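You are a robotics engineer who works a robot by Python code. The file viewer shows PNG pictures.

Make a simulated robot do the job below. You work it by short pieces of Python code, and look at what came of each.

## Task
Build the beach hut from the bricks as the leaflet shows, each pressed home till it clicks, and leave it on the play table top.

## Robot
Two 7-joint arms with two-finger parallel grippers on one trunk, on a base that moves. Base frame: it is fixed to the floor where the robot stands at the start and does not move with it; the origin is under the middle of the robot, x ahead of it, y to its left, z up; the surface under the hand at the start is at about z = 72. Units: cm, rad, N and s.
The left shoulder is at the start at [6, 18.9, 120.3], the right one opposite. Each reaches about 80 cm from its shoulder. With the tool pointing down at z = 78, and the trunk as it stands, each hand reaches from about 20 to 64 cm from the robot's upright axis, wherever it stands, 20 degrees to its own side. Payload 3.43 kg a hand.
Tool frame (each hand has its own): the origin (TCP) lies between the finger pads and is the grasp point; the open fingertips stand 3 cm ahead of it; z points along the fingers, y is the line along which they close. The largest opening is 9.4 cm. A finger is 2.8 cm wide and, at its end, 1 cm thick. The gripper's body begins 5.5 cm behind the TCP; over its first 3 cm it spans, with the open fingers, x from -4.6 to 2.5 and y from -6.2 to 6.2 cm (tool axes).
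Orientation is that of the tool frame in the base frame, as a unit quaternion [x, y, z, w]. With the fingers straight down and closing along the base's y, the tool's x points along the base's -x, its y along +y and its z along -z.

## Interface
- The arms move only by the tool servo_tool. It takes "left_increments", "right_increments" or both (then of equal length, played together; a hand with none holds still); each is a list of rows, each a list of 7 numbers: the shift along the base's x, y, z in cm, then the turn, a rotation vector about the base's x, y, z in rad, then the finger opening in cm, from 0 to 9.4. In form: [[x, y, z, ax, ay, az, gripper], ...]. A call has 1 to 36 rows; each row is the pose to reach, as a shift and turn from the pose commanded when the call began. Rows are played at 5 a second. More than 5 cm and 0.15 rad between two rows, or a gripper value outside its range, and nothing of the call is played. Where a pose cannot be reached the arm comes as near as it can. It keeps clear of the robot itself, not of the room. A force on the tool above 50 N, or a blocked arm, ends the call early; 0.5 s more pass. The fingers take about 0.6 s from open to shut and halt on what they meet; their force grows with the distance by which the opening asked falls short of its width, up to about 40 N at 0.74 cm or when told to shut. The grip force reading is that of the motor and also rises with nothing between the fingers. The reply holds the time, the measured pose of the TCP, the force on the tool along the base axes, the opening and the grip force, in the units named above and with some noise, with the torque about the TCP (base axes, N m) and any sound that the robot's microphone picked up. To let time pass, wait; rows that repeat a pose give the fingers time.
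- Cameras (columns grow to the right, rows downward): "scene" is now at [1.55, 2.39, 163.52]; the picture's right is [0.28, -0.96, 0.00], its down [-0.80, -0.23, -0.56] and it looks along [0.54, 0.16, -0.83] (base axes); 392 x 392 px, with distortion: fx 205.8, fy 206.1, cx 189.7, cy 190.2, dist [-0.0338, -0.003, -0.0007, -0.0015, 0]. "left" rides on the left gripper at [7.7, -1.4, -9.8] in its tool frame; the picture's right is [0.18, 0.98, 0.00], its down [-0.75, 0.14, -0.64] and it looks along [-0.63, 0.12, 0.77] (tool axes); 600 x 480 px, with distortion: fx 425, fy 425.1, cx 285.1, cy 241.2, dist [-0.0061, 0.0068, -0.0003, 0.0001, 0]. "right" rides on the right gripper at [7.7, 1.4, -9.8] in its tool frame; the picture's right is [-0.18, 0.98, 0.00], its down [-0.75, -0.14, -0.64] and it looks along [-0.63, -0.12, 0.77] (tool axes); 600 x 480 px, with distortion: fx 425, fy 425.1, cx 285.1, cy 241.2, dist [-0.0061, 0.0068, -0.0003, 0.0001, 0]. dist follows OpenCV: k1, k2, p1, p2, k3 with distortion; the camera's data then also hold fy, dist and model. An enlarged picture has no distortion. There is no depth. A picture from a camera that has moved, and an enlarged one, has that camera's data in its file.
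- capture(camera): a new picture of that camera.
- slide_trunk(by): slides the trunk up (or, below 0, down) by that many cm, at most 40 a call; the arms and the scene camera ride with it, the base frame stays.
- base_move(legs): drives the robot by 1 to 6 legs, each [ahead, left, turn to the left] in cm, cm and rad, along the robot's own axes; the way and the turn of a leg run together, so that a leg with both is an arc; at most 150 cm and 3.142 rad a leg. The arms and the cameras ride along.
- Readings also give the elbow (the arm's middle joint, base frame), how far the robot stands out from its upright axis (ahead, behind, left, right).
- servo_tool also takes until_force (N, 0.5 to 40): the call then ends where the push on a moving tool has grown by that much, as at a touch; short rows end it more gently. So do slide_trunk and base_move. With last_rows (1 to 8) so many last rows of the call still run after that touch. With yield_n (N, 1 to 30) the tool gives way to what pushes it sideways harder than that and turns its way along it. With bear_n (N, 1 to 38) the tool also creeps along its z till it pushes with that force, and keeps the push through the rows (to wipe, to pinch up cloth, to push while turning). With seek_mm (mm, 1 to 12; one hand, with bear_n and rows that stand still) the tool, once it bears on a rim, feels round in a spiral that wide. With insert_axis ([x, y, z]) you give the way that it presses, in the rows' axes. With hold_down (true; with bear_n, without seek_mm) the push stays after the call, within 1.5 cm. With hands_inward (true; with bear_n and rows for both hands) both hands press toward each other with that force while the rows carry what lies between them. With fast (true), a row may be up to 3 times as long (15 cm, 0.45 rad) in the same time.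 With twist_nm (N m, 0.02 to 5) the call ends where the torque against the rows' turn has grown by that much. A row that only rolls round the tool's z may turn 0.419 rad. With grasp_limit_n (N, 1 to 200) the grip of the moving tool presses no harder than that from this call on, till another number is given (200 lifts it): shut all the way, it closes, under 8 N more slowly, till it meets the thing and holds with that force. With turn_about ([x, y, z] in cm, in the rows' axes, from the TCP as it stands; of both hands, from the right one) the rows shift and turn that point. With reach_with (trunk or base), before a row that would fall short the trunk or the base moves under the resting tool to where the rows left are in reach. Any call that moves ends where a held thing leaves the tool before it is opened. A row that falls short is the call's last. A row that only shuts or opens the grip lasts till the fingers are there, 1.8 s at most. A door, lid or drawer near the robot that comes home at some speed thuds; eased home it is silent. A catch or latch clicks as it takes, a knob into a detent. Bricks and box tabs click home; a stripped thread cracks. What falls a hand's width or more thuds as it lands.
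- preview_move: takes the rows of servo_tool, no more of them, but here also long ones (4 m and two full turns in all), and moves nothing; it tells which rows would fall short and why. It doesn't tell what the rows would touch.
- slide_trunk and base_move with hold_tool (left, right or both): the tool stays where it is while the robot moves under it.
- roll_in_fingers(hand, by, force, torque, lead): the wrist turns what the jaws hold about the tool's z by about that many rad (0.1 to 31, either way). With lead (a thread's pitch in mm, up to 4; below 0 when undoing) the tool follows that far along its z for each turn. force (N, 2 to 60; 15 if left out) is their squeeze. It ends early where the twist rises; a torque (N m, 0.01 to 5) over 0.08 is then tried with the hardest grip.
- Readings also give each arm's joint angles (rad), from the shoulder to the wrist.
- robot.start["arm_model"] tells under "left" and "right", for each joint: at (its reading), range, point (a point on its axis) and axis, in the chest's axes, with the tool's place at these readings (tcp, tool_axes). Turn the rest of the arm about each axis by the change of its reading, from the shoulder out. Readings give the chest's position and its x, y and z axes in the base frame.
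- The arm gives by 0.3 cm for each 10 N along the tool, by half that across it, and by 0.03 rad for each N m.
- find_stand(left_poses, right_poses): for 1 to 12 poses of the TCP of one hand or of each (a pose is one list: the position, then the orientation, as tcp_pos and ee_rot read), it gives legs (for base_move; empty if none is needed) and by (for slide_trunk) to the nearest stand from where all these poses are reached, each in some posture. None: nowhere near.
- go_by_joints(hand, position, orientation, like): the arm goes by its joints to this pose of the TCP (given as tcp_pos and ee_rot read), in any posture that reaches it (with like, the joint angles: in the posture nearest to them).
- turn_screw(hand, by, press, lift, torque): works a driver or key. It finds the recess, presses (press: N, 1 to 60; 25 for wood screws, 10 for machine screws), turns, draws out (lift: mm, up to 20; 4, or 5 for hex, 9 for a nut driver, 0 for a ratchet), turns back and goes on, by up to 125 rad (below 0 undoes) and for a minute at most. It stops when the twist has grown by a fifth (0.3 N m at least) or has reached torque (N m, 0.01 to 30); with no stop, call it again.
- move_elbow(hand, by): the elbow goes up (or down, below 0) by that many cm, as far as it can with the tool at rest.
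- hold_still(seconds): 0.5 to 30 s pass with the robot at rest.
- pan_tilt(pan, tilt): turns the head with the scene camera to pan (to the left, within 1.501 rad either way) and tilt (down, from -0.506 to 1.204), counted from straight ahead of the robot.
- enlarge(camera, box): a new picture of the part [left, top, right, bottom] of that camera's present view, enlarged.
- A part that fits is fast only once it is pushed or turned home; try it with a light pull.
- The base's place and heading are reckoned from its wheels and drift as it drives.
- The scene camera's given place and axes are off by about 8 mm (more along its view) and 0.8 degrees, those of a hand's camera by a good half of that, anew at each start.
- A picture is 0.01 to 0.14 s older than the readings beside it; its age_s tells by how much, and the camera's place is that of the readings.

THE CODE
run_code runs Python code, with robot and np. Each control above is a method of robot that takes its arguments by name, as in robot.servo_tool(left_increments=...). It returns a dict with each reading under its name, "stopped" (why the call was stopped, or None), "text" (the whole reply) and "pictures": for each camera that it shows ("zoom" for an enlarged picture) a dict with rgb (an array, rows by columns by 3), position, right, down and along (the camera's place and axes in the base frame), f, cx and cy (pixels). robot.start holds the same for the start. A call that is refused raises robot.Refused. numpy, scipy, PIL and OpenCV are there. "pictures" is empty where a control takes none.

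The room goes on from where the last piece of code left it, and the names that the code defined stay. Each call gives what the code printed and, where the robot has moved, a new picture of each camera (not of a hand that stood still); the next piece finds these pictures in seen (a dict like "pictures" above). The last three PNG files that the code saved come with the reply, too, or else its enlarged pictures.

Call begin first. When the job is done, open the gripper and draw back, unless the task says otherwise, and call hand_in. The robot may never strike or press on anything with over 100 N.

Request:
begin()

```text
The code runs in /workdir/runs/start0.
time_s: 0.0
left_tcp_pos: [24.36, 49.88, 98.7]
left_ee_rot: [0.0, 1.0, -0.001, 0.0]
left_ft_force: [-1.1, -0.2, 0.3]
left_torque: [-0.04, 0.02, -0.02]
left_gripper_width: 9.39
left_grip_force: 0.1
left_joint angles: [1.035, 0.442, 0.419, 1.843, 0.0, 0.438, -1.033]
left_elbow: [16.76, 36.83, 142.11]
right_tcp_pos: [34.69, -4.21, 97.0]
right_ee_rot: [0.0, 1.0, -0.001, 0.0]
right_ft_force: [0.6, 0.8, 0.4]
right_torque: [0.01, -0.01, 0.01]
right_gripper_width: 9.42
right_grip_force: 0.1
right_joint angles: [-0.469, 0.419, 0.456, 1.969, 0.002, 0.298, 0.469]
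right_elbow: [24.65, -9.47, 142.31]
trunk travel left (down, up): [-77.5, 21.5]
robot x, y, heading: [-0.18, -0.21, 0.001]
stands out: [39.9, 23.0, 55.9, 27.5]
chest position: [0.09, 0.11, 120.36]
chest axes: [[1.0, 0.0, -0.001], [0.0, 1.0, -0.0014], [0.001, 0.0014, 1.0]]
head pan, tilt: [0.284, 0.976]
at 0 s; pictures: scene, right, left
```

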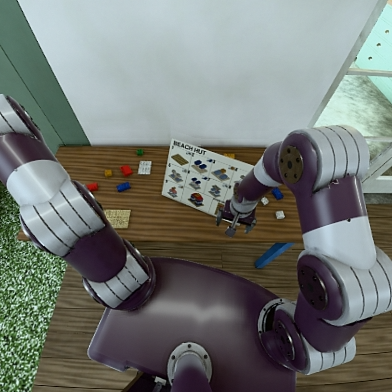

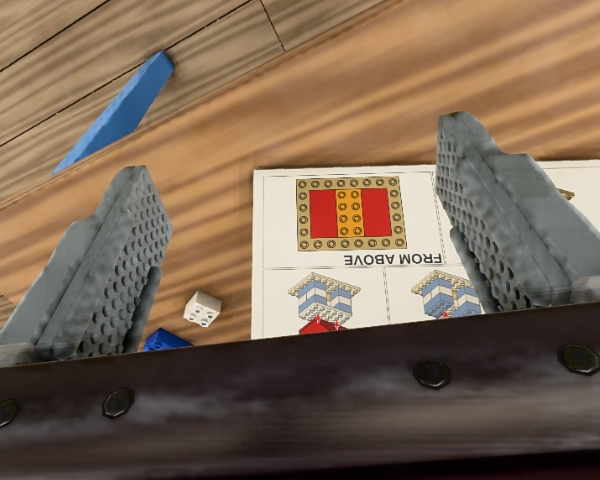

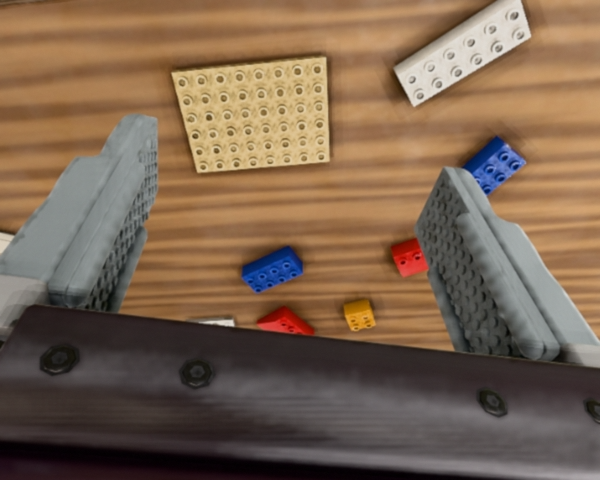

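```python
print(robot.start.keys())
for k,v in robot.start['pictures'].items():
    print(k,{a:b for a,b in v.items() if a!='rgb'})
print(robot.start['arm_model'])
r=robot.enlarge(camera='scene',box=[155,130,265,240])
r=robot.enlarge(camera='scene',box=[60,130,170,240])
r=robot.enlarge(camera='scene',box=[210,130,320,240])
```

```text
dict_keys(['stopped', 'text', 'time_s', 'left_tcp_pos', 'left_ee_rot', 'left_ft_force', 'left_torque', 'left_gripper_width', 'left_grip_force', 'left_joint angles', 'left_elbow', 'right_tcp_pos', 'right_ee_rot', 'right_ft_force', 'right_torque', 'right_gripper_width', 'right_grip_force', 'right_joint angles', 'right_elbow', 'trunk travel left (down, up)', 'robot x, y, heading', 'stands out', 'chest position', 'chest axes', 'head pan, tilt', 'pictures', 'arm_model'])
scene {'position': array([  1.55,   2.39, 163.52]), 'right': array([ 0.2799, -0.96  ,  0.0011]), 'down': array([-0.7957, -0.2326, -0.5592]), 'along': array([ 0.5371,  0.1556, -0.829 ]), 'f': 205.8, 'cx': 189.7, 'cy': 190.2, 'fy': 206.1, 'dist': array([-0.0338, -0.003 , -0.0007, -0.0015,  0.    ]), 'model': 'radial', 'age_s': 0.039}
right {'position': array([ 27.06,  -2.83, 106.7 ]), 'right': array([ 0.1849,  0.9828, -0.0022]), 'down': array([ 0.7548, -0.1405,  0.6409]), 'along': array([ 0.6294, -0.1201, -0.7677]), 'f': 425.0, 'cx': 285.1, 'cy': 241.2, 'fy': 425.1, 'dist': array([-0.0061,  0.0068, -0.0003,  0.0001,  0.    ]), 'model': 'radial', 'age_s': 0.023}
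left {'position': array([ 16.72,  48.24, 108.51]), 'right': array([-0.1822,  0.9832, -0.0013]), 'down': array([0.7551, 0.1407, 0.6403]), 'along': array([ 0.6298,  0.1157, -0.7682]), 'f': 425.0, 'cx': 285.1, 'cy': 241.2, 'fy': 425.1, 'dist': array([-0.0061,  0.0068, -0.0003,  0.0001,  0.    ]), 'model': 'radial', 'age_s': 0.027}
{'left': {'at': [1.03446, 0.44139, 0.41853, 1.84359, -0.00052, 0.43755, -1.03393], 'range': [[-2.25147, 2.25147], [-0.31416, 2.70526], [-0.45379, 1.65806], [0.03491, 2.56563], [-2.86234, 2.86234], [-2.00713, 0.95993], [-3.00197, 3.00197]], 'point': [[5.89, 18.73, -9.93], [5.88, 18.71, 0.07], [9.33, 24.52, 14.44], [16.63, 36.8, 22.19], [20.11, 42.66, 15.84], [24.12, 49.39, -0.8], [24.12, 49.4, -7.8]], 'axis': [[-0.001, -0.0014, 1.0], [-0.8596, 0.511, -0.0001], [-0.8596, 0.511, -0.0001], [-0.8596, 0.511, -0.0001], [-0.2177, -0.3658, 0.9049], [-0.8593, 0.5115, 0.0001], [-0.001, -0.0019, 1.0]], 'slides': [False, False, False, False, False, False, False], 'tcp': [24.14, 49.43, -21.3], 'tool_axes': [[-1.0, 0.0, -0.001], [0.0, 1.0, 0.0019], [0.001, 0.0019, -1.0]]}, 'right': {'at': [-0.46984, 0.41923, 0.45466, 1.96908, 0.00105, 0.29845, 0.4688], 'range': [[-2.25147, 2.25147], [-0.31416, 2.70526], [-0.45379, 1.65806], [0.03491, 2.56563], [-2.86234, 2.86234], [-2.00713, 0.95993], [-3.00197, 3.00197]], 'point': [[5.89, -19.04, -9.98], [5.88, -19.05, 0.02], [11.63, -16.15, 14.53], [24.46, -9.64, 22.08], [29.69, -6.98, 14.84], [34.53, -4.5, -2.73], [34.54, -4.49, -9.73]], 'axis': [[0.001, 0.0014, -1.0], [-0.4527, 0.8916, 0.0008], [-0.4527, 0.8916, 0.0008], [-0.4527, 0.8916, 0.0008], [0.2632, 0.1345, -0.9553], [-0.4518, 0.8921, 0.0011], [0.001, 0.0018, -1.0]], 'slides': [False, False, False, False, False, False, False], 'tcp': [34.55, -4.47, -23.23], 'tool_axes':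 [[-1.0, 0.0, -0.001], [0.0, 1.0, 0.0018], [0.001, 0.0018, -1.0]]}}
at 0 s; pictures: 002_zoom.png, 003_zoom.png, 004_zoom.png
```

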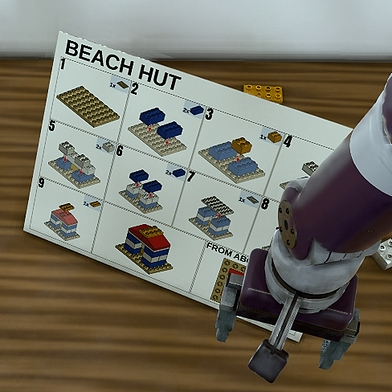

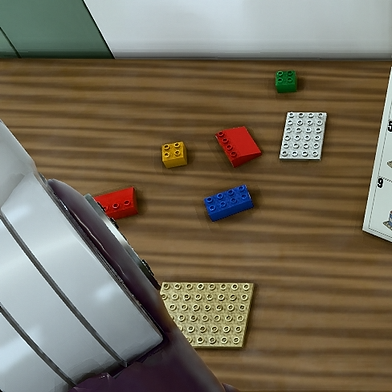

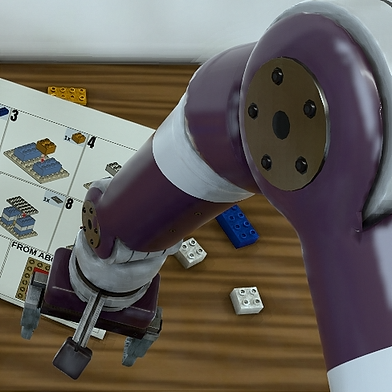

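```python
import cv2
from PIL import Image, ImageDraw
from scipy.spatial.transform import Rotation as Rot
S={}
def upd(r):
    for k,v in r.items():
        if k not in('pictures','text'): S[k]=v
    return r
upd(robot.start)
def ray(p,uv):
    uv=np.atleast_2d(np.array(uv,float))
    K=np.array([[p['f'],0,p['cx']],[0,p.get('fy',p['f']),p['cy']],[0,0,1]])
    d=p.get('dist',None)
    if d is None: d=np.zeros(5)
    n=cv2.undistortPoints(uv.reshape(-1,1,2),K,np.array(d,float)).reshape(-1,2)
    return n[:,:1]*p['right']+n[:,1:]*p['down']+p['along']
def bp(p,uv,z):
    d=ray(p,uv); o=np.array(p['position'])
    t=(z-o[2])/d[:,2]
    return o+d*t[:,None]
def proj(p,X):
    X=np.atleast_2d(np.array(X,float))-p['position']
    x=X@p['right']/(X@p['along']); y=X@p['down']/(X@p['along'])
    d=p.get('dist',None)
    if d is not None:
        r2=x*x+y*y; k=1+d[0]*r2+d[1]*r2*r2+d[4]*r2**3
        x,y=x*k+2*d[2]*x*y+d[3]*(r2+2*x*x), y*k+d[2]*(r2+2*y*y)+2*d[3]*x*y
    return np.c_[p['f']*x+p['cx'],p.get('fy',p['f'])*y+p['cy']]
P=robot.start['pictures']
np.set_printoptions(precision=2,suppress=True,linewidth=160)
print('table',bp(P['scene'],[[60,146],[280,147],[20,240],[300,242]],72))
print('leaflet',bp(P['scene'],[[171,139],[162,195],[237,225]],72))
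for n,uv in dict(green=[140,152],whiteplate=[145,167],redslope=[126,171],yel=[108,173],red=[92,187],blue=[123,187],base=[118,218],yel2=[230,156],blueR=[277,194],w1=[264,201],w2=[280,215]).items():
    print(n,bp(P['scene'],uv,73))
print(bp(P['left'],[[172,71],[326,56],[329,162],[197,172]],72.5))
print(bp(P['right'],[[254,170],[251,338],[600,161]],72))
```

```text
table [[ 70.19 108.2   72.  ]
 [108.42 -26.06  72.  ]
 [ 11.25  88.27  72.  ]
 [ 47.38 -37.8   72.  ]]
leaflet [[95.68 42.28 72.  ]
 [53.81 32.75 72.  ]
 [47.81 -8.06 72.  ]]
green [[78.56 56.17 73.  ]]
whiteplate [[68.4  48.52 73.  ]]
redslope [[62.65 57.72 73.  ]]
yel [[58.47 66.88 73.  ]]
red [[47.4  70.49 73.  ]]
blue [[52.12 54.34 73.  ]]
base [[34.69 48.36 73.  ]]
yel2 [[90.67  3.09 73.  ]]
blueR [[ 70.81 -25.59  73.  ]]
w1 [[ 64.5  -19.29  73.  ]]
w2 [[ 58.54 -27.69  73.  ]]
[[29.93 41.12 72.5 ]
 [26.45 53.36 72.5 ]
 [35.8  55.99 72.5 ]
 [39.21 43.65 72.5 ]]
[[ 46.47  -9.51  72.  ]
 [ 70.97 -15.73  72.  ]
 [ 51.39  21.93  72.  ]]
at 0 s; pictures: none, as the robot has not moved
```

```python
def pose(h): return np.array(S[h+'_tcp_pos'],float), Rot.from_quat(S[h+'_ee_rot'])
GR={'left':9.4,'right':9.4}
def rows_to(h,p,R,g=None,step=4.0,astep=0.13,hold=0):
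    p0,R0=pose(h)
    d=np.array(p,float)-p0; rv=(R*R0.inv()).as_rotvec() if R is not None else np.zeros(3)
    n=int(max(1,np.ceil(np.linalg.norm(d)/step),np.ceil(np.linalg.norm(rv)/astep)))
    g=GR[h] if g is None else g
    rows=[list(d*(i/n))+list(rv*(i/n))+[g] for i in range(1,n+1)]
    rows+= [rows[-1]]*hold
    return [[float(x) for x in r] for r in rows]
def servo(h,rows,**kw):
    r=robot.servo_tool(**{h+'_increments':rows},**kw); upd(r); GR[h]=rows[-1][6]
    if r['stopped']: print('STOPPED:',r['stopped'])
    return r
def move(h,p,R=None,g=None,step=4.0,astep=0.13,hold=0,**kw):
    rows=rows_to(h,p,R,g,step,astep,hold)
    assert len(rows)<=36,len(rows)
    return servo(h,rows,**kw)
def prev(h,p,R=None):
    rows=rows_to(h,p,R)
    return robot.preview_move(**{h+'_increments':rows})['text']
R0=Rot.from_quat([0,1,0,0])
def Rd(yaw,pitch=0.): # pitch>0: fingers point back toward the robot (camera looks more straight down)
    return Rot.from_euler('z',yaw)*Rot.from_euler('y',pitch)*R0
print(Rd(0,0.5).as_matrix())
print(prev('right',[52,8,102],Rd(0.1,0.3)))
print(prev('right',[56,8,100],Rd(0.1,0.5)))
print(prev('right',[46,8,105],Rd(0.1,0.2)))
```

```text
[[-0.88  0.   -0.48]
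 [ 0.    1.    0.  ]
 [ 0.48  0.   -0.88]]
right hand would fall short: row 4, 5, 6 (row 4: joint 6 at its end (1 is at the shoulder); short by 0.8 cm and 0.017 rad; no clear posture reaches the last pose from here; it does with the base 10.0 cm ahead and 0.0 to the left and the trunk moved by 15.0; it does with the tool turned by [0.506, 0.052, -0.157] rad about the base axes; with reach_with the robot looks for a place from which the rows are in reach)
right hand would fall short: row 4, 5, 6, 7 (row 4: joint 6 at its end (1 is at the shoulder); short by 2.2 cm and 0.052 rad; no clear posture reaches the last pose from here; it does with the base 20.0 cm ahead and 0.0 to the left and the trunk moved by 15.0; with reach_with the robot looks for a place from which the rows are in reach)
right hand would fall short: row 5 (row 5: joint 6 at its end (1 is at the shoulder); short by 3.8 cm and 0.052 rad; the last pose is in reach with the trunk moved by 15.0 cm; with reach_with the robot looks for a place from which the rows are in reach)
at 0 s; pictures: scene
```

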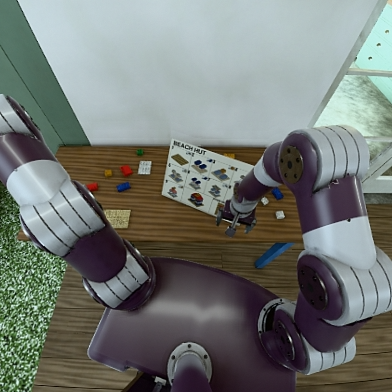

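```python
print(prev('right',[44,8,99],Rd(0.15,0.0)))
r=move('right',[44,8,99],Rd(0.15,0.0))
print(r['text'])
```

```text
every row is in reach
time_s: 1.4
left_tcp_pos: [24.33, 49.83, 98.73]
left_ee_rot: [0.0, 1.0, -0.001, 0.0]
left_ft_force: [0.6, 0.1, -0.6]
left_torque: [0.0, 0.02, 0.0]
left_gripper_width: 9.39
left_grip_force: 0.1
left_joint angles: [1.035, 0.44, 0.419, 1.845, -0.002, 0.438, -1.033]
left_elbow: [16.76, 36.83, 142.11]
right_tcp_pos: [43.89, 7.9, 99.04]
right_ee_rot: [-0.075, 0.997, 0.001, -0.001]
right_ft_force: [0.1, -0.2, -0.5]
right_torque: [-0.02, -0.03, -0.01]
right_gripper_width: 9.42
right_grip_force: 0.0
right_joint angles: [-0.611, 0.752, 0.234, 1.443, 0.005, 0.71, 0.459]
right_elbow: [27.35, -4.04, 137.84]
right joints allow a turn about the tool's z of: [2.443, -3.491]
trunk travel left (down, up): [-77.5, 21.5]
robot x, y, heading: [-0.18, -0.21, 0.001]
stands out: [49.5, 23.0, 55.9, 27.8]
chest position: [0.09, 0.11, 120.36]
chest axes: [[1.0, 0.0, -0.001], [0.0, 1.0, -0.0014], [0.001, 0.0014, 1.0]]
head pan, tilt: [0.284, 0.976]
at 1 s; pictures: scene, right
```

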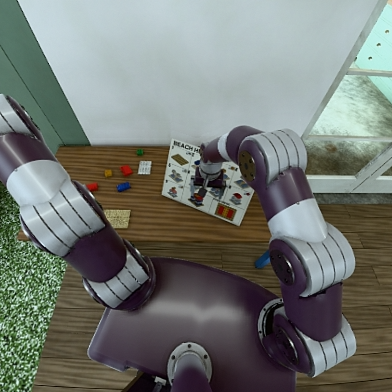

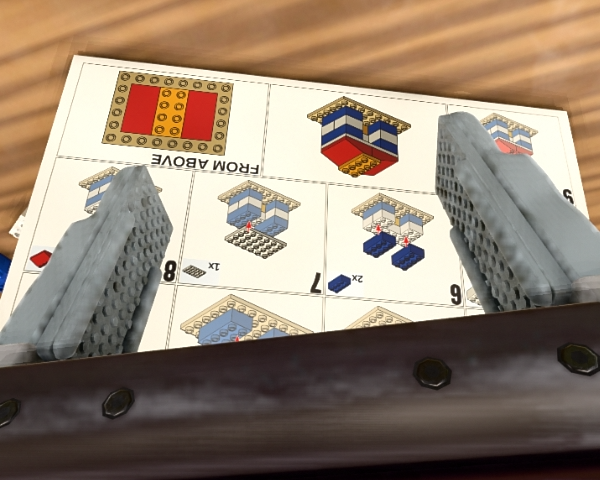

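```python
def zoom(cam,box):
    r=robot.enlarge(camera=cam,box=[int(round(b)) for b in box]); return r['pictures']['zoom']
def save(name,img,rot=False):
    a=np.ascontiguousarray(img[::-1,::-1] if rot else img); Image.fromarray(a).save(name)
z1=zoom('right',[90,60,250,188]); z2=zoom('right',[280,85,430,205]); z3=zoom('right',[170,150,450,310])
print(z1['rgb'].shape,z3['rgb'].shape)
save('a.png',z1['rgb'],True);save('b.png',z2['rgb'],True);save('c.png',z3['rgb'],True)
```

```text
(479, 600, 3) (479, 600, 3)
at 1 s; pictures: a.png, b.png, c.png
```

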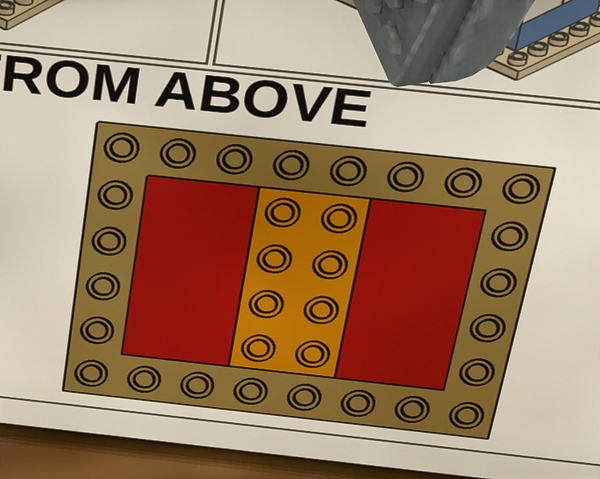

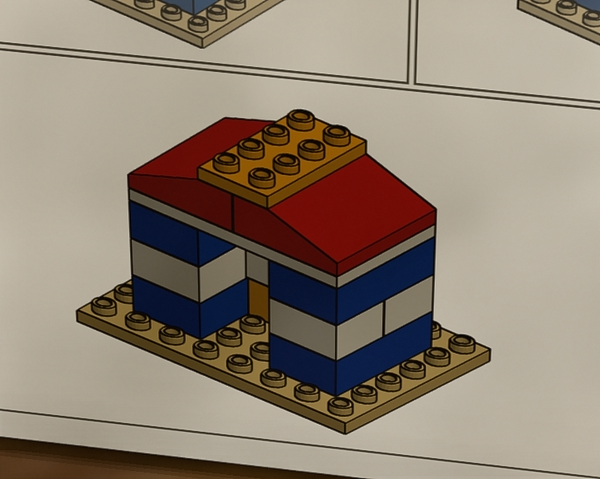

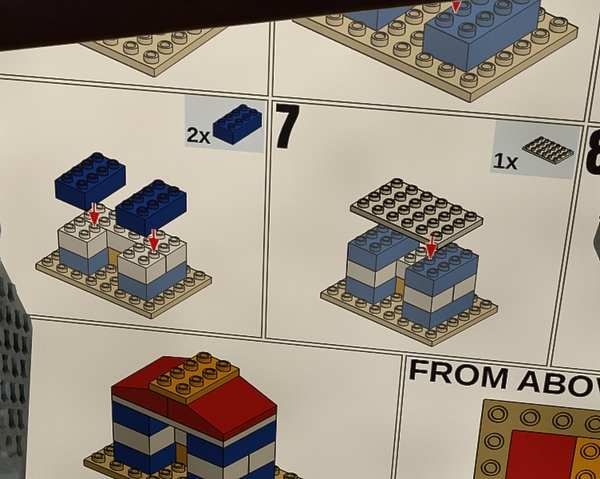

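```python
r=move('right',[50,6,103],Rd(0.1,-0.35))
print(S['right_tcp_pos'],S['right_ee_rot'])
```

```text
[50.08, 5.87, 102.95] [-0.052, 0.984, 0.008, 0.173]
at 3 s; pictures: scene, right
```

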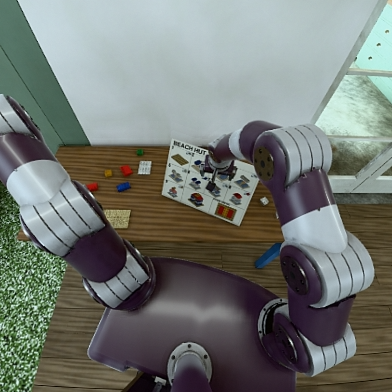

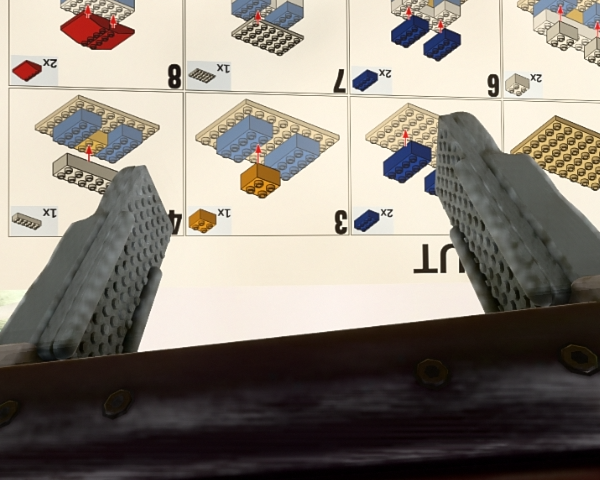

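```python
z1=zoom('right',[180,90,360,236]); z2=zoom('right',[5,90,185,236]); z3=zoom('right',[5,0,185,95])
save('a.png',z1['rgb'],True);save('b.png',z2['rgb'],True);save('c.png',z3['rgb'],True)
```

```text
at 3 s; pictures: a.png, b.png, c.png
```

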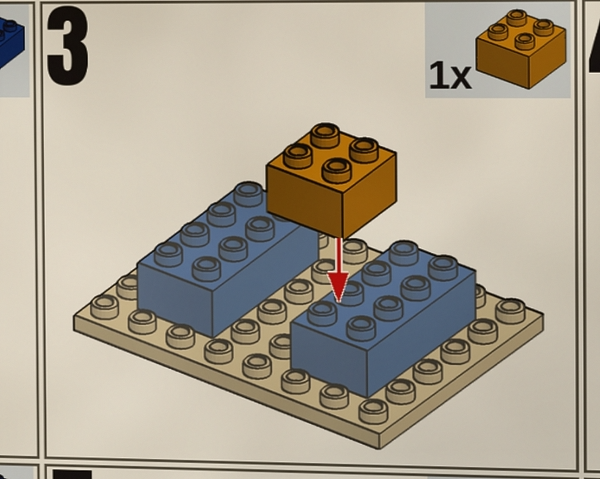

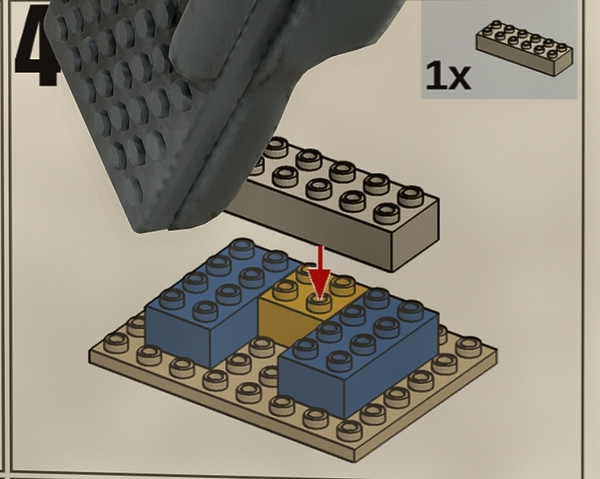

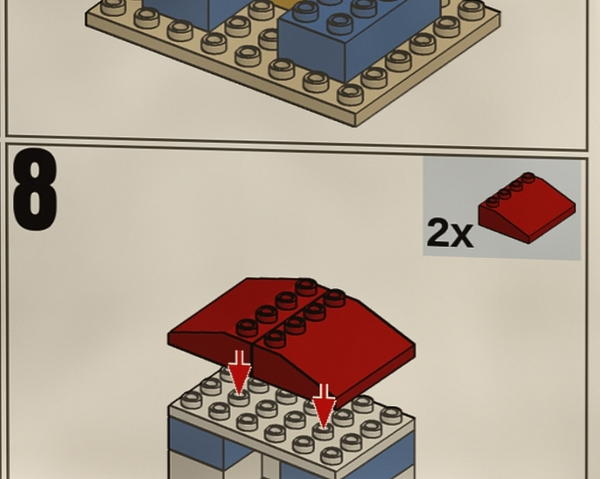

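```python
r=move('right',[49,17,102],Rd(0.15,-0.25))
print(S['right_tcp_pos'],S['right_ee_rot'])
```

```text
[49.08, 17.06, 102.16] [-0.071, 0.989, 0.008, 0.128]
at 5 s; pictures: scene, right
```

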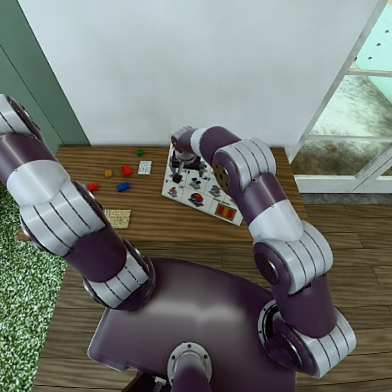

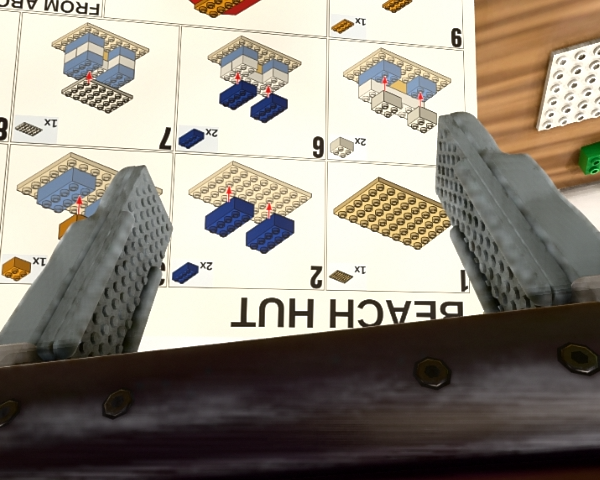

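```python
z1=zoom('right',[160,150,335,292]); z2=zoom('right',[318,36,478,166]); z3=zoom('right',[170,28,330,160])
save('a.png',z1['rgb'],True);save('b.png',z2['rgb'],True);save('c.png',z3['rgb'],True)
```

```text
at 5 s; pictures: a.png, b.png, c.png
```

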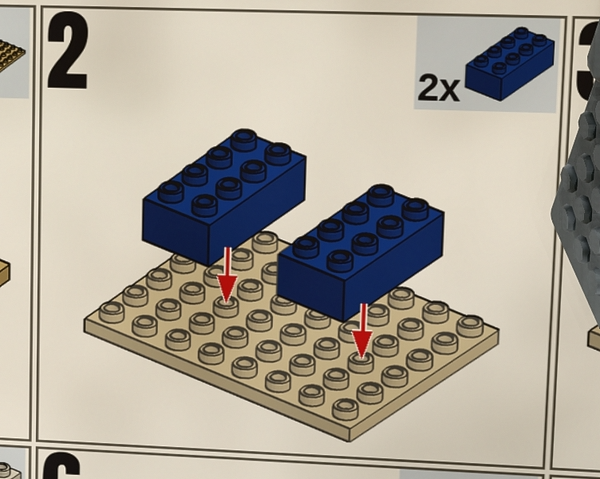

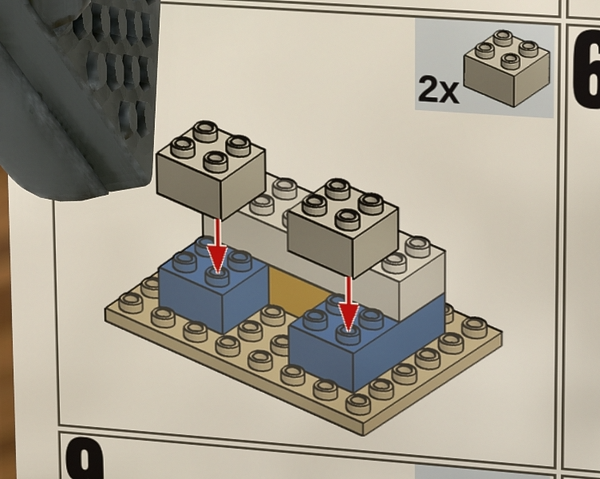

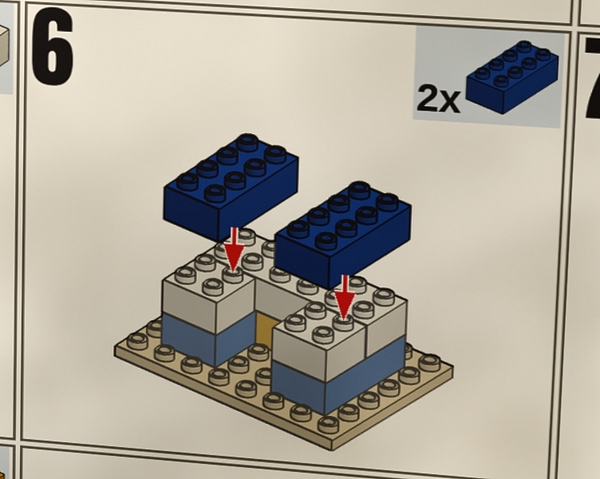

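```python
r=move('right',[45,20,100],Rd(0.15,-0.05))
p=r['pictures']['right']
```

```text
Traceback (most recent call last):
  File "code10", line 3, in <module>
    p=r['pictures']['right']
      ~~~~~~~~~~~~~^^^^^^^^^
KeyError: 'right'
at 6 s; pictures: scene, right
```

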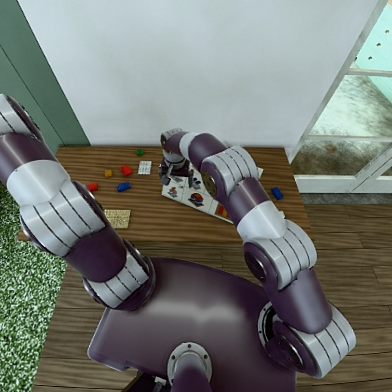

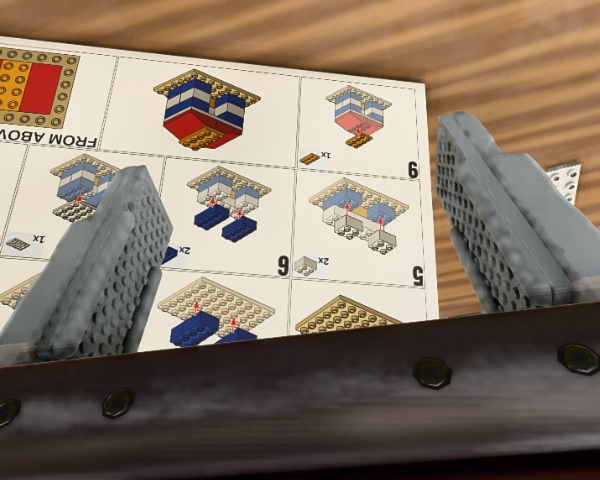

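```python
z1=zoom('right',[295,75,425,180]); save('a.png',z1['rgb'],True)
z2=zoom('scene',[225,140,315,230]); save('b.png',z2['rgb'])
print(r['pictures'].keys())
```

```text
dict_keys([])
at 6 s; pictures: a.png, b.png
```

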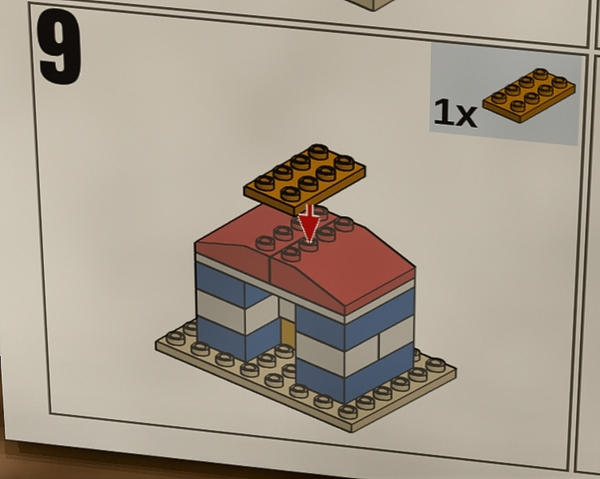

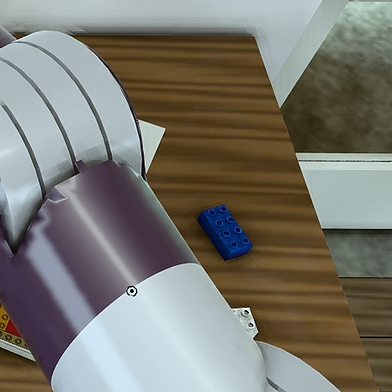

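```python
r=move('right',[36,0,100],Rd(0.0,0))
r=move('right',[22,-48,100],Rd(-0.3,0))
r=upd(robot.base_move(legs=[[0,0,0.28]])); print(r['text'])
r=upd(robot.pan_tilt(pan=0,tilt=0.95))
```

```text
time_s: 12.9
left_tcp_pos: [9.46, 54.43, 98.82]
left_ee_rot: [-0.142, 0.99, -0.001, -0.001]
left_ft_force: [-0.4, -0.8, 0.1]
left_torque: [0.0, 0.01, 0.0]
left_gripper_width: 9.39
left_grip_force: 0.0
left_joint angles: [1.035, 0.45, 0.442, 1.824, 0.0, 0.428, -1.035]
left_elbow: [5.89, 40.6, 142.31]
right_tcp_pos: [34.77, -39.81, 99.86]
right_ee_rot: [0.009, 1.0, -0.001, -0.002]
right_ft_force: [1.2, -0.2, 0.8]
right_torque: [0.01, 0.0, 0.01]
right_gripper_width: 9.42
right_grip_force: 0.2
right_joint angles: [1.063, 0.37, 0.449, 1.93, -0.007, 0.393, -0.756]
right_elbow: [25.04, -30.15, 144.01]
trunk travel left (down, up): [-78.2, 20.8]
robot x, y, heading: [-0.02, 0.1, 0.288]
stands out: [29.5, 26.3, 55.8, 54.3]
chest position: [0.15, 0.08, 120.94]
chest axes: [[0.9599, 0.2803, -0.0006], [-0.2803, 0.9599, 0.0002], [0.0006, 0.0, 1.0]]
head pan, tilt: [0.284, 0.976]
at 14 s; pictures: scene, right, left
```

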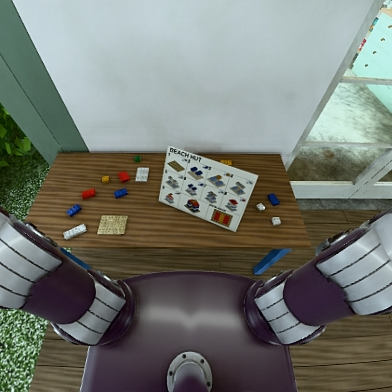

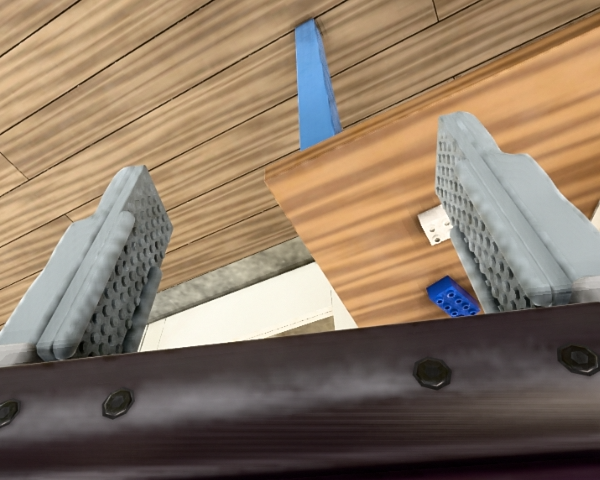

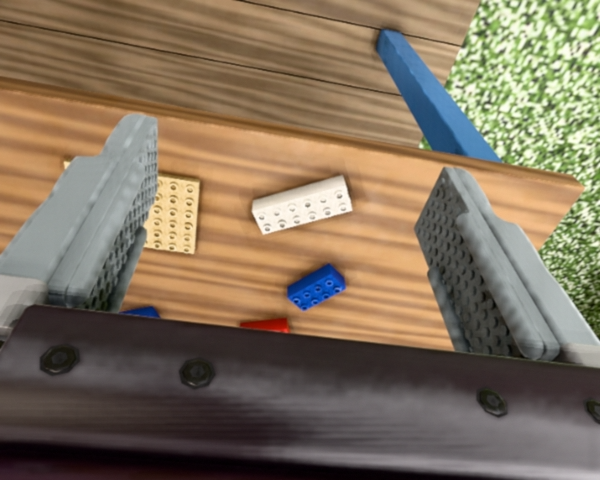

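```python
ZL=zoom('scene',[50,145,160,255]); ZM=zoom('scene',[155,135,265,245]); ZR=zoom('scene',[215,145,325,255])
save('a.png',ZL['rgb']);save('b.png',ZM['rgb']);save('c.png',ZR['rgb'])
```

```text
at 14 s; pictures: a.png, b.png, c.png
```

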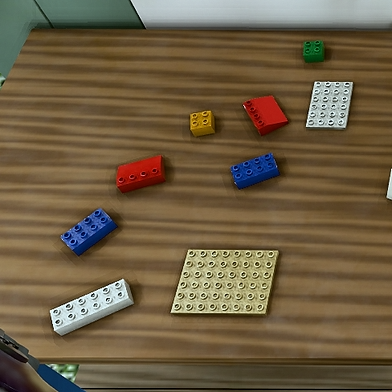

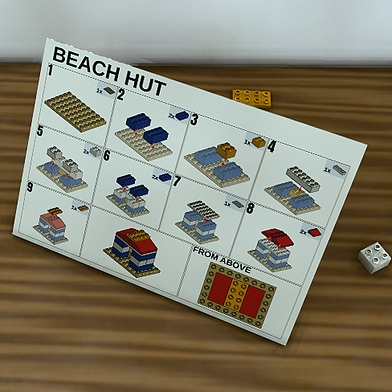

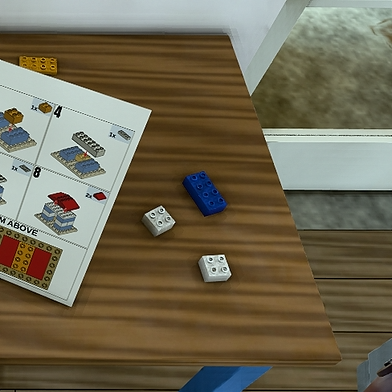

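```python
TH=0.284
RT=Rot.from_euler('z',TH)
def toT(X): return RT.inv().apply(np.array(X,float))
def frT(X): return RT.apply(np.array(X,float))
def cap(c): return robot.capture(camera=c)['pictures'][c]
p=cap('scene')
print(toT(bp(p,[[59,152],[281,154],[312,248],[20,243]],72)))
for n,uv in dict(green=[137,158],whiteplate=[142,174],redslope=[124,177],yel=[105,179],red=[88,194],blue=[121,193],blue2=[74,210],w26=[74,232],base=[113,225],yel2=[226,162],blueR=[273,199],w1=[261,207],w2=[276,221]).items():
    print(n,toT(bp(p,uv,73)))
r=upd(robot.base_move(legs=[[0,35,0]])); print(r['text'])
```

```text
[[ 98.18  84.42  72.  ]
 [ 96.36 -58.18  72.  ]
 [ 34.92 -57.09  72.  ]
 [ 36.98  80.82  72.  ]]
green [[91.6  32.51 73.  ]]
whiteplate [[78.78 27.68 73.  ]]
redslope [[76.54 37.73 73.  ]]
yel [[75.08 48.36 73.  ]]
red [[64.69 55.18 73.  ]]
blue [[65.39 37.28 73.  ]]
blue2 [[54.69 59.63 73.  ]]
w26 [[42.52 55.68 73.  ]]
base [[46.36 37.53 73.  ]]
yel2 [[ 88.29 -21.94  73.  ]]
blueR [[ 61.55 -44.39  73.  ]]
w1 [[ 56.62 -36.93  73.  ]]
w2 [[ 48.53 -42.87  73.  ]]
time_s: 16.6
left_tcp_pos: [-0.29, 87.92, 98.79]
left_ee_rot: [-0.141, 0.99, -0.001, -0.001]
left_ft_force: [-0.3, -0.7, 0.2]
left_torque: [0.01, 0.01, 0.01]
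left_gripper_width: 9.39
left_grip_force: 0.0
left_joint angles: [1.035, 0.45, 0.442, 1.824, 0.0, 0.428, -1.035]
left_elbow: [-3.91, 74.23, 142.58]
right_tcp_pos: [24.8, -6.46, 99.75]
right_ee_rot: [0.01, 1.0, 0.0, -0.002]
right_ft_force: [-0.3, 0.2, 0.7]
right_torque: [0.03, -0.02, 0.01]
right_gripper_width: 9.42
right_grip_force: 0.0
right_joint angles: [1.063, 0.37, 0.449, 1.932, -0.005, 0.393, -0.756]
right_elbow: [15.08, 3.55, 144.34]
trunk travel left (down, up): [-78.2, 20.8]
robot x, y, heading: [-9.85, 33.25, 0.285]
stands out: [29.5, 26.3, 55.7, 54.5]
chest position: [-9.78, 33.48, 120.99]
chest axes: [[0.9605, 0.2783, -0.0006], [-0.2783, 0.9605, 0.0016], [0.001, -0.0014, 1.0]]
head pan, tilt: [0.002, 0.949]
at 17 s; pictures: scene, right, left
```

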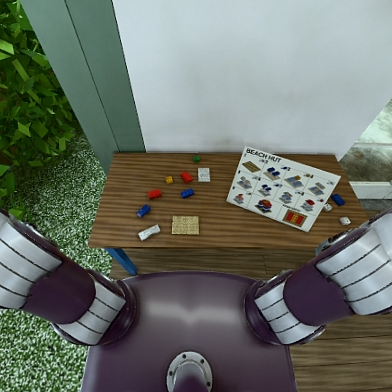

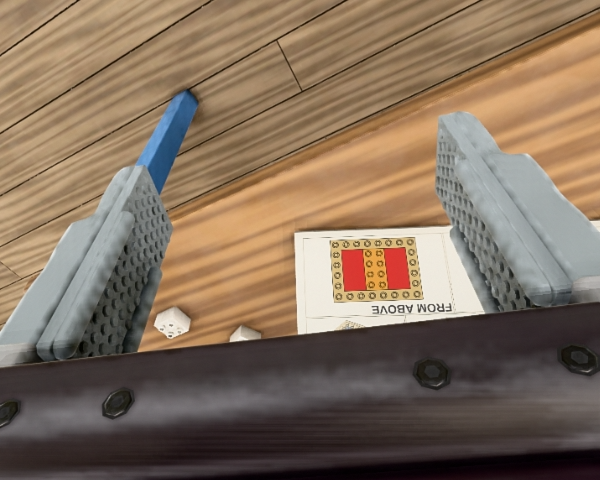

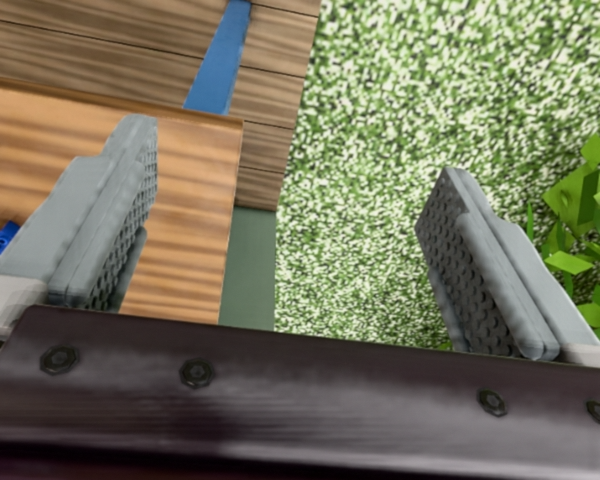

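```python
pA=cap('scene'); ZA=zoom('scene',[215,135,345,245])
r=upd(robot.slide_trunk(by=20))
pB=cap('scene'); ZB=zoom('scene',[205,110,335,240])
save('a.png',ZA['rgb']);save('b.png',ZB['rgb'])
```

```text
at 20 s; pictures: scene, right, left, a.png, b.png
```

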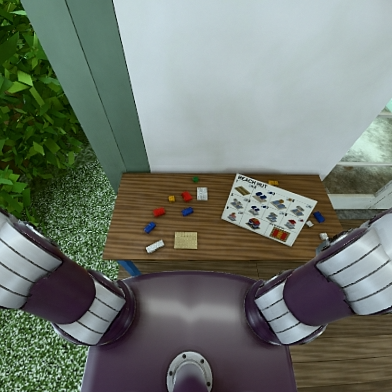

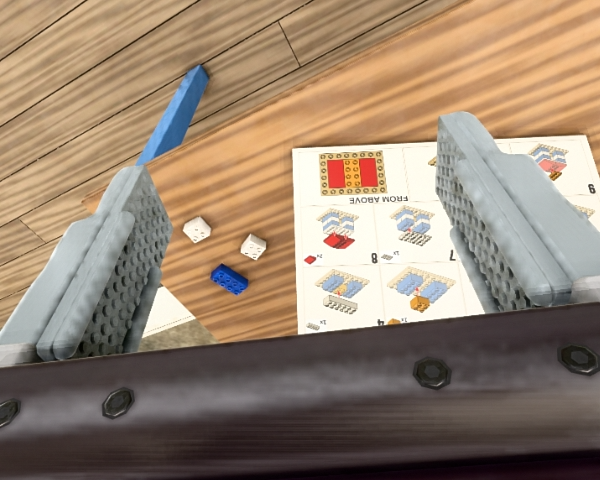

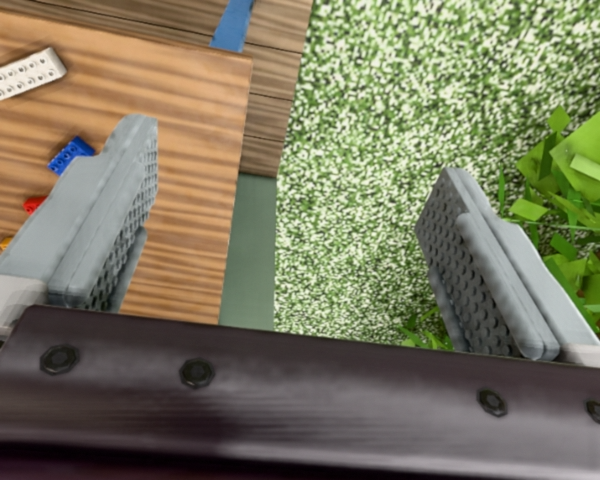

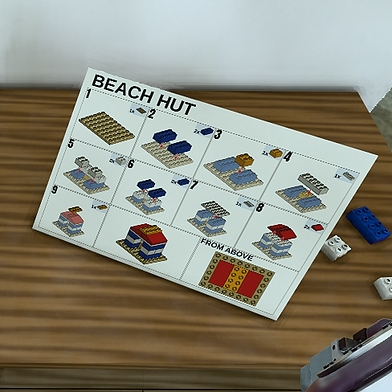

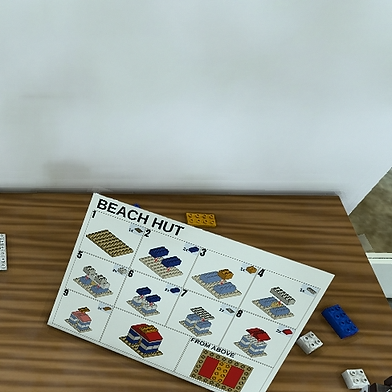

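```python
def tri(obs):
    A=np.zeros((3,3));b=np.zeros(3)
    for p,uv in obs:
        d=ray(p,uv)[0]; d/=np.linalg.norm(d); M=np.eye(3)-np.outer(d,d); A+=M; b+=M@p['position']
    return np.linalg.solve(A,b)
print('TL',toT(tri([(ZM,[46,38]),(ZA,[88,68]),(ZB,[94,193])])))
print('TR',toT(tri([(ZM,[367,145]),(ZA,[377,157]),(ZB,[334,274])])))
print('BL',toT(tri([(ZM,[12,235]),(ZA,[33,229]),(ZB,[47,324])])))
print('BR',toT(tri([(ZM,[286,345]),(ZA,[276,320])])))
print('blue',toT(bp(ZB,[137,206],74)), 'yel',toT(bp(ZB,[201,219],73)))
print(toT(tri([(ZM,[252,97]),(ZB,[201,219])])))
def q(R): return [float(x) for x in R.as_quat()]
for nm,X in dict(blue=[87,-2,74],yel=[88,-22,74]).items():
  for h in ['left','right']:
    r=robot.find_stand(**{h+'_poses':[list(map(float,frT(X)))+q(Rd(TH)),list(map(float,frT(np.array(X)+[0,0,22])))+q(Rd(TH))]}); print(nm,h,r['text'])
```

```text
TL [ 72.35   9.82 100.45]
TR [ 55.55 -28.18  99.35]
BL [59.18 16.18 74.66]
BR [ 42.19 -21.72  73.73]
blue [[90.88 -7.74 74.  ]] yel [[ 87.79 -22.38  73.  ]]
[ 86.57 -21.57  74.66]
blue left legs: [[37.5, -37.5, 0.0], [0.0, 0.0, -0.262]]
by: -30.0
blue right legs: [[37.5, -7.5, 0.0]]
by: -30.0
yel left legs: [[37.5, -60.0, 0.0], [0.0, 0.0, -0.262]]
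by: -20.0
yel right legs: [[37.5, -30.0, 0.0]]
by: -30.0
at 20 s; pictures: scene
```

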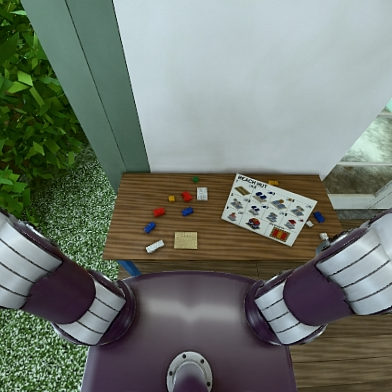

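```python
r=upd(robot.slide_trunk(by=-10))
p0,_=pose('right'); print(toT(p0))
tgt=frT([10,-22,105])
print(prev('right',tgt,Rd(TH+1.57,-0.2)))
r=move('right',tgt,Rd(TH+1.57,-0.2)); print(r['text'])
```

```text
[ 21.86 -12.97 109.8 ]
every row is in reach
time_s: 25.4
left_tcp_pos: [-0.34, 87.97, 108.8]
left_ee_rot: [-0.141, 0.99, -0.001, -0.001]
left_ft_force: [0.7, 0.8, 0.6]
left_torque: [-0.01, 0.01, 0.03]
left_gripper_width: 9.39
left_grip_force: 0.1
left_joint angles: [1.035, 0.449, 0.494, 1.789, -0.002, 0.414, -1.035]
left_elbow: [-3.78, 74.42, 152.46]
right_tcp_pos: [16.09, -18.26, 105.02]
right_ee_rot: [0.791, -0.603, -0.087, -0.05]
right_ft_force: [0.0, 0.0, 0.6]
right_torque: [0.04, -0.01, -0.02]
right_gripper_width: 9.42
right_grip_force: 0.1
right_joint angles: [1.456, 0.775, 0.321, 1.56, 0.0, 0.688, -3.012]
right_elbow: [11.42, -7.57, 147.48]
right joints allow a turn about the tool's z of: [5.934, 0.0]
trunk travel left (down, up): [-88.2, 10.8]
robot x, y, heading: [-9.85, 33.24, 0.285]
stands out: [29.4, 26.3, 55.8, 69.5]
chest position: [-9.95, 33.51, 131.79]
chest axes: [[0.9605, 0.2783, -0.0004], [-0.2783, 0.9605, 0.0003], [0.0004, -0.0002, 1.0]]
head pan, tilt: [0.002, 0.949]
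at 25 s; pictures: scene, right, left
```

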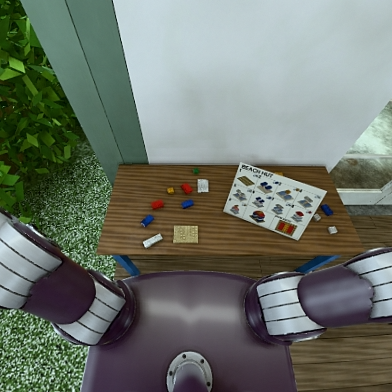

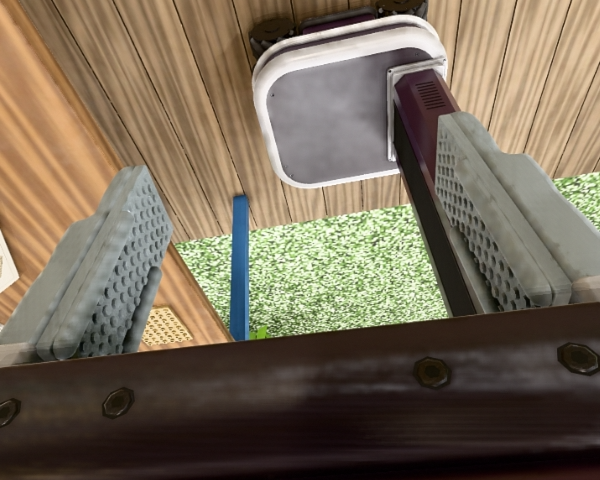

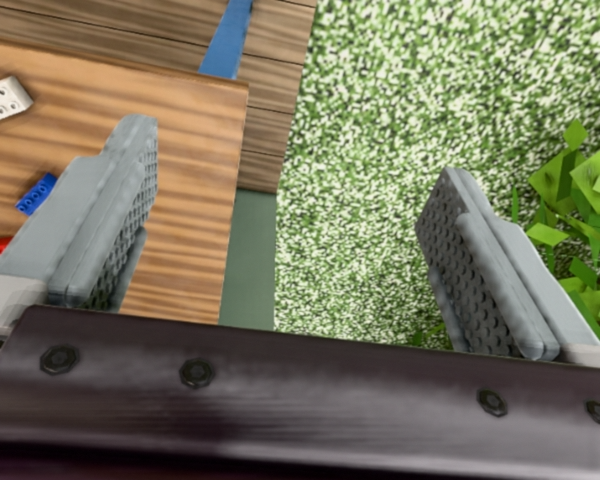

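```python
r=move('right',frT([25,-8,105]),Rd(TH))
r=upd(robot.slide_trunk(by=-8))
r=upd(robot.base_move(legs=[[0,13,0]]))
print(toT(pose('right')[0]))
print(prev('right',frT([42,37,88]),Rd(TH)))
r=move('right',frT([42,37,88]),Rd(TH)); print(r['text'])
```

```text
[24.74  4.67 96.89]
every row is in reach
time_s: 34.8
left_tcp_pos: [-3.71, 100.33, 100.57]
left_ee_rot: [-0.139, 0.99, -0.001, -0.001]
left_ft_force: [0.0, 0.4, 0.2]
left_torque: [-0.02, 0.01, 0.02]
left_gripper_width: 9.39
left_grip_force: 0.0
left_joint angles: [1.035, 0.442, 0.515, 1.777, 0.0, 0.408, -1.035]
left_elbow: [-7.24, 86.87, 144.95]
right_tcp_pos: [29.81, 47.42, 87.98]
right_ee_rot: [-0.142, 0.99, 0.0, 0.002]
right_ft_force: [0.6, 0.4, 0.1]
right_torque: [0.02, -0.03, -0.02]
right_gripper_width: 9.42
right_grip_force: 0.2
right_joint angles: [-0.229, 0.754, 0.7, 1.45, 0.0, 0.232, 0.222]
right_elbow: [21.28, 42.43, 134.12]
right joints allow a turn about the tool's z of: [2.793, -3.142]
trunk travel left (down, up): [-81.3, 17.7]
robot x, y, heading: [-13.42, 45.96, 0.282]
stands out: [46.6, 26.3, 55.9, 26.7]
chest position: [-13.22, 46.06, 124.14]
chest axes: [[0.9619, 0.2734, -0.0011], [-0.2734, 0.9619, -0.0009], [0.0008, 0.0012, 1.0]]
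head pan, tilt: [0.002, 0.949]
at 35 s; pictures: scene, right, left
```

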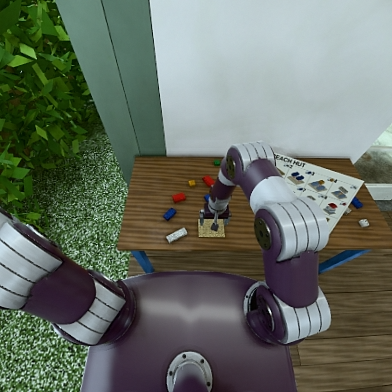

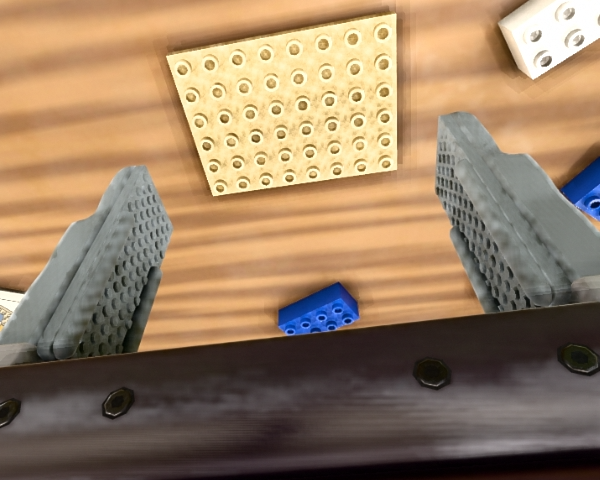

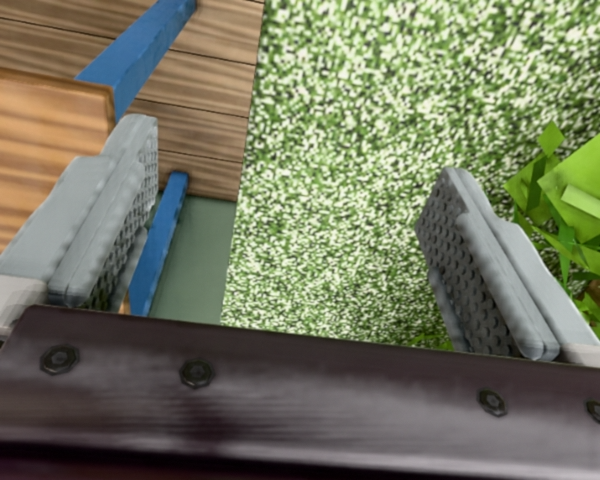

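```python
r=robot.enlarge(camera='right',box=[155,5,405,205]); print({k:v for k,v in r.items() if k!='pictures'})
Z=r['pictures']['zoom']; print({k:v for k,v in Z.items() if k!='rgb'})
r=robot.capture(camera='right'); print({k:v for k,v in r.items() if k!='pictures'}); print({k:v for k,v in r['pictures']['right'].items() if k!='rgb'})
Z2=zoom('right',[260,50,360,130])
save('a.png',Z['rgb']);save('b.png',Z2['rgb'])
```

```text
{'stopped': None, 'text': '2.39 times; it has an f, cx and cy of its own', '2.39 times; it has an f, cx and cy of its own': ''}
{'position': array([22.02, 46.49, 97.76]), 'right': array([-0.1,  1. ,  0. ]), 'down': array([0.76, 0.07, 0.64]), 'along': array([ 0.64,  0.06, -0.77]), 'f': 1016.4, 'cx': 312.2, 'cy': 565.2, 'age_s': 0.027}
{'stopped': None, 'text': 'taken', 'taken': ''}
{'position': array([22.02, 46.49, 97.76]), 'right': array([-0.1,  1. ,  0. ]), 'down': array([0.76, 0.07, 0.64]), 'along': array([ 0.64,  0.06, -0.77]), 'f': 425.0, 'cx': 285.1, 'cy': 241.2, 'fy': 425.1, 'dist': array([-0.01,  0.01, -0.  ,  0.  ,  0.  ]), 'model': 'radial', 'age_s': 0.027}
at 35 s; pictures: a.png, b.png
```

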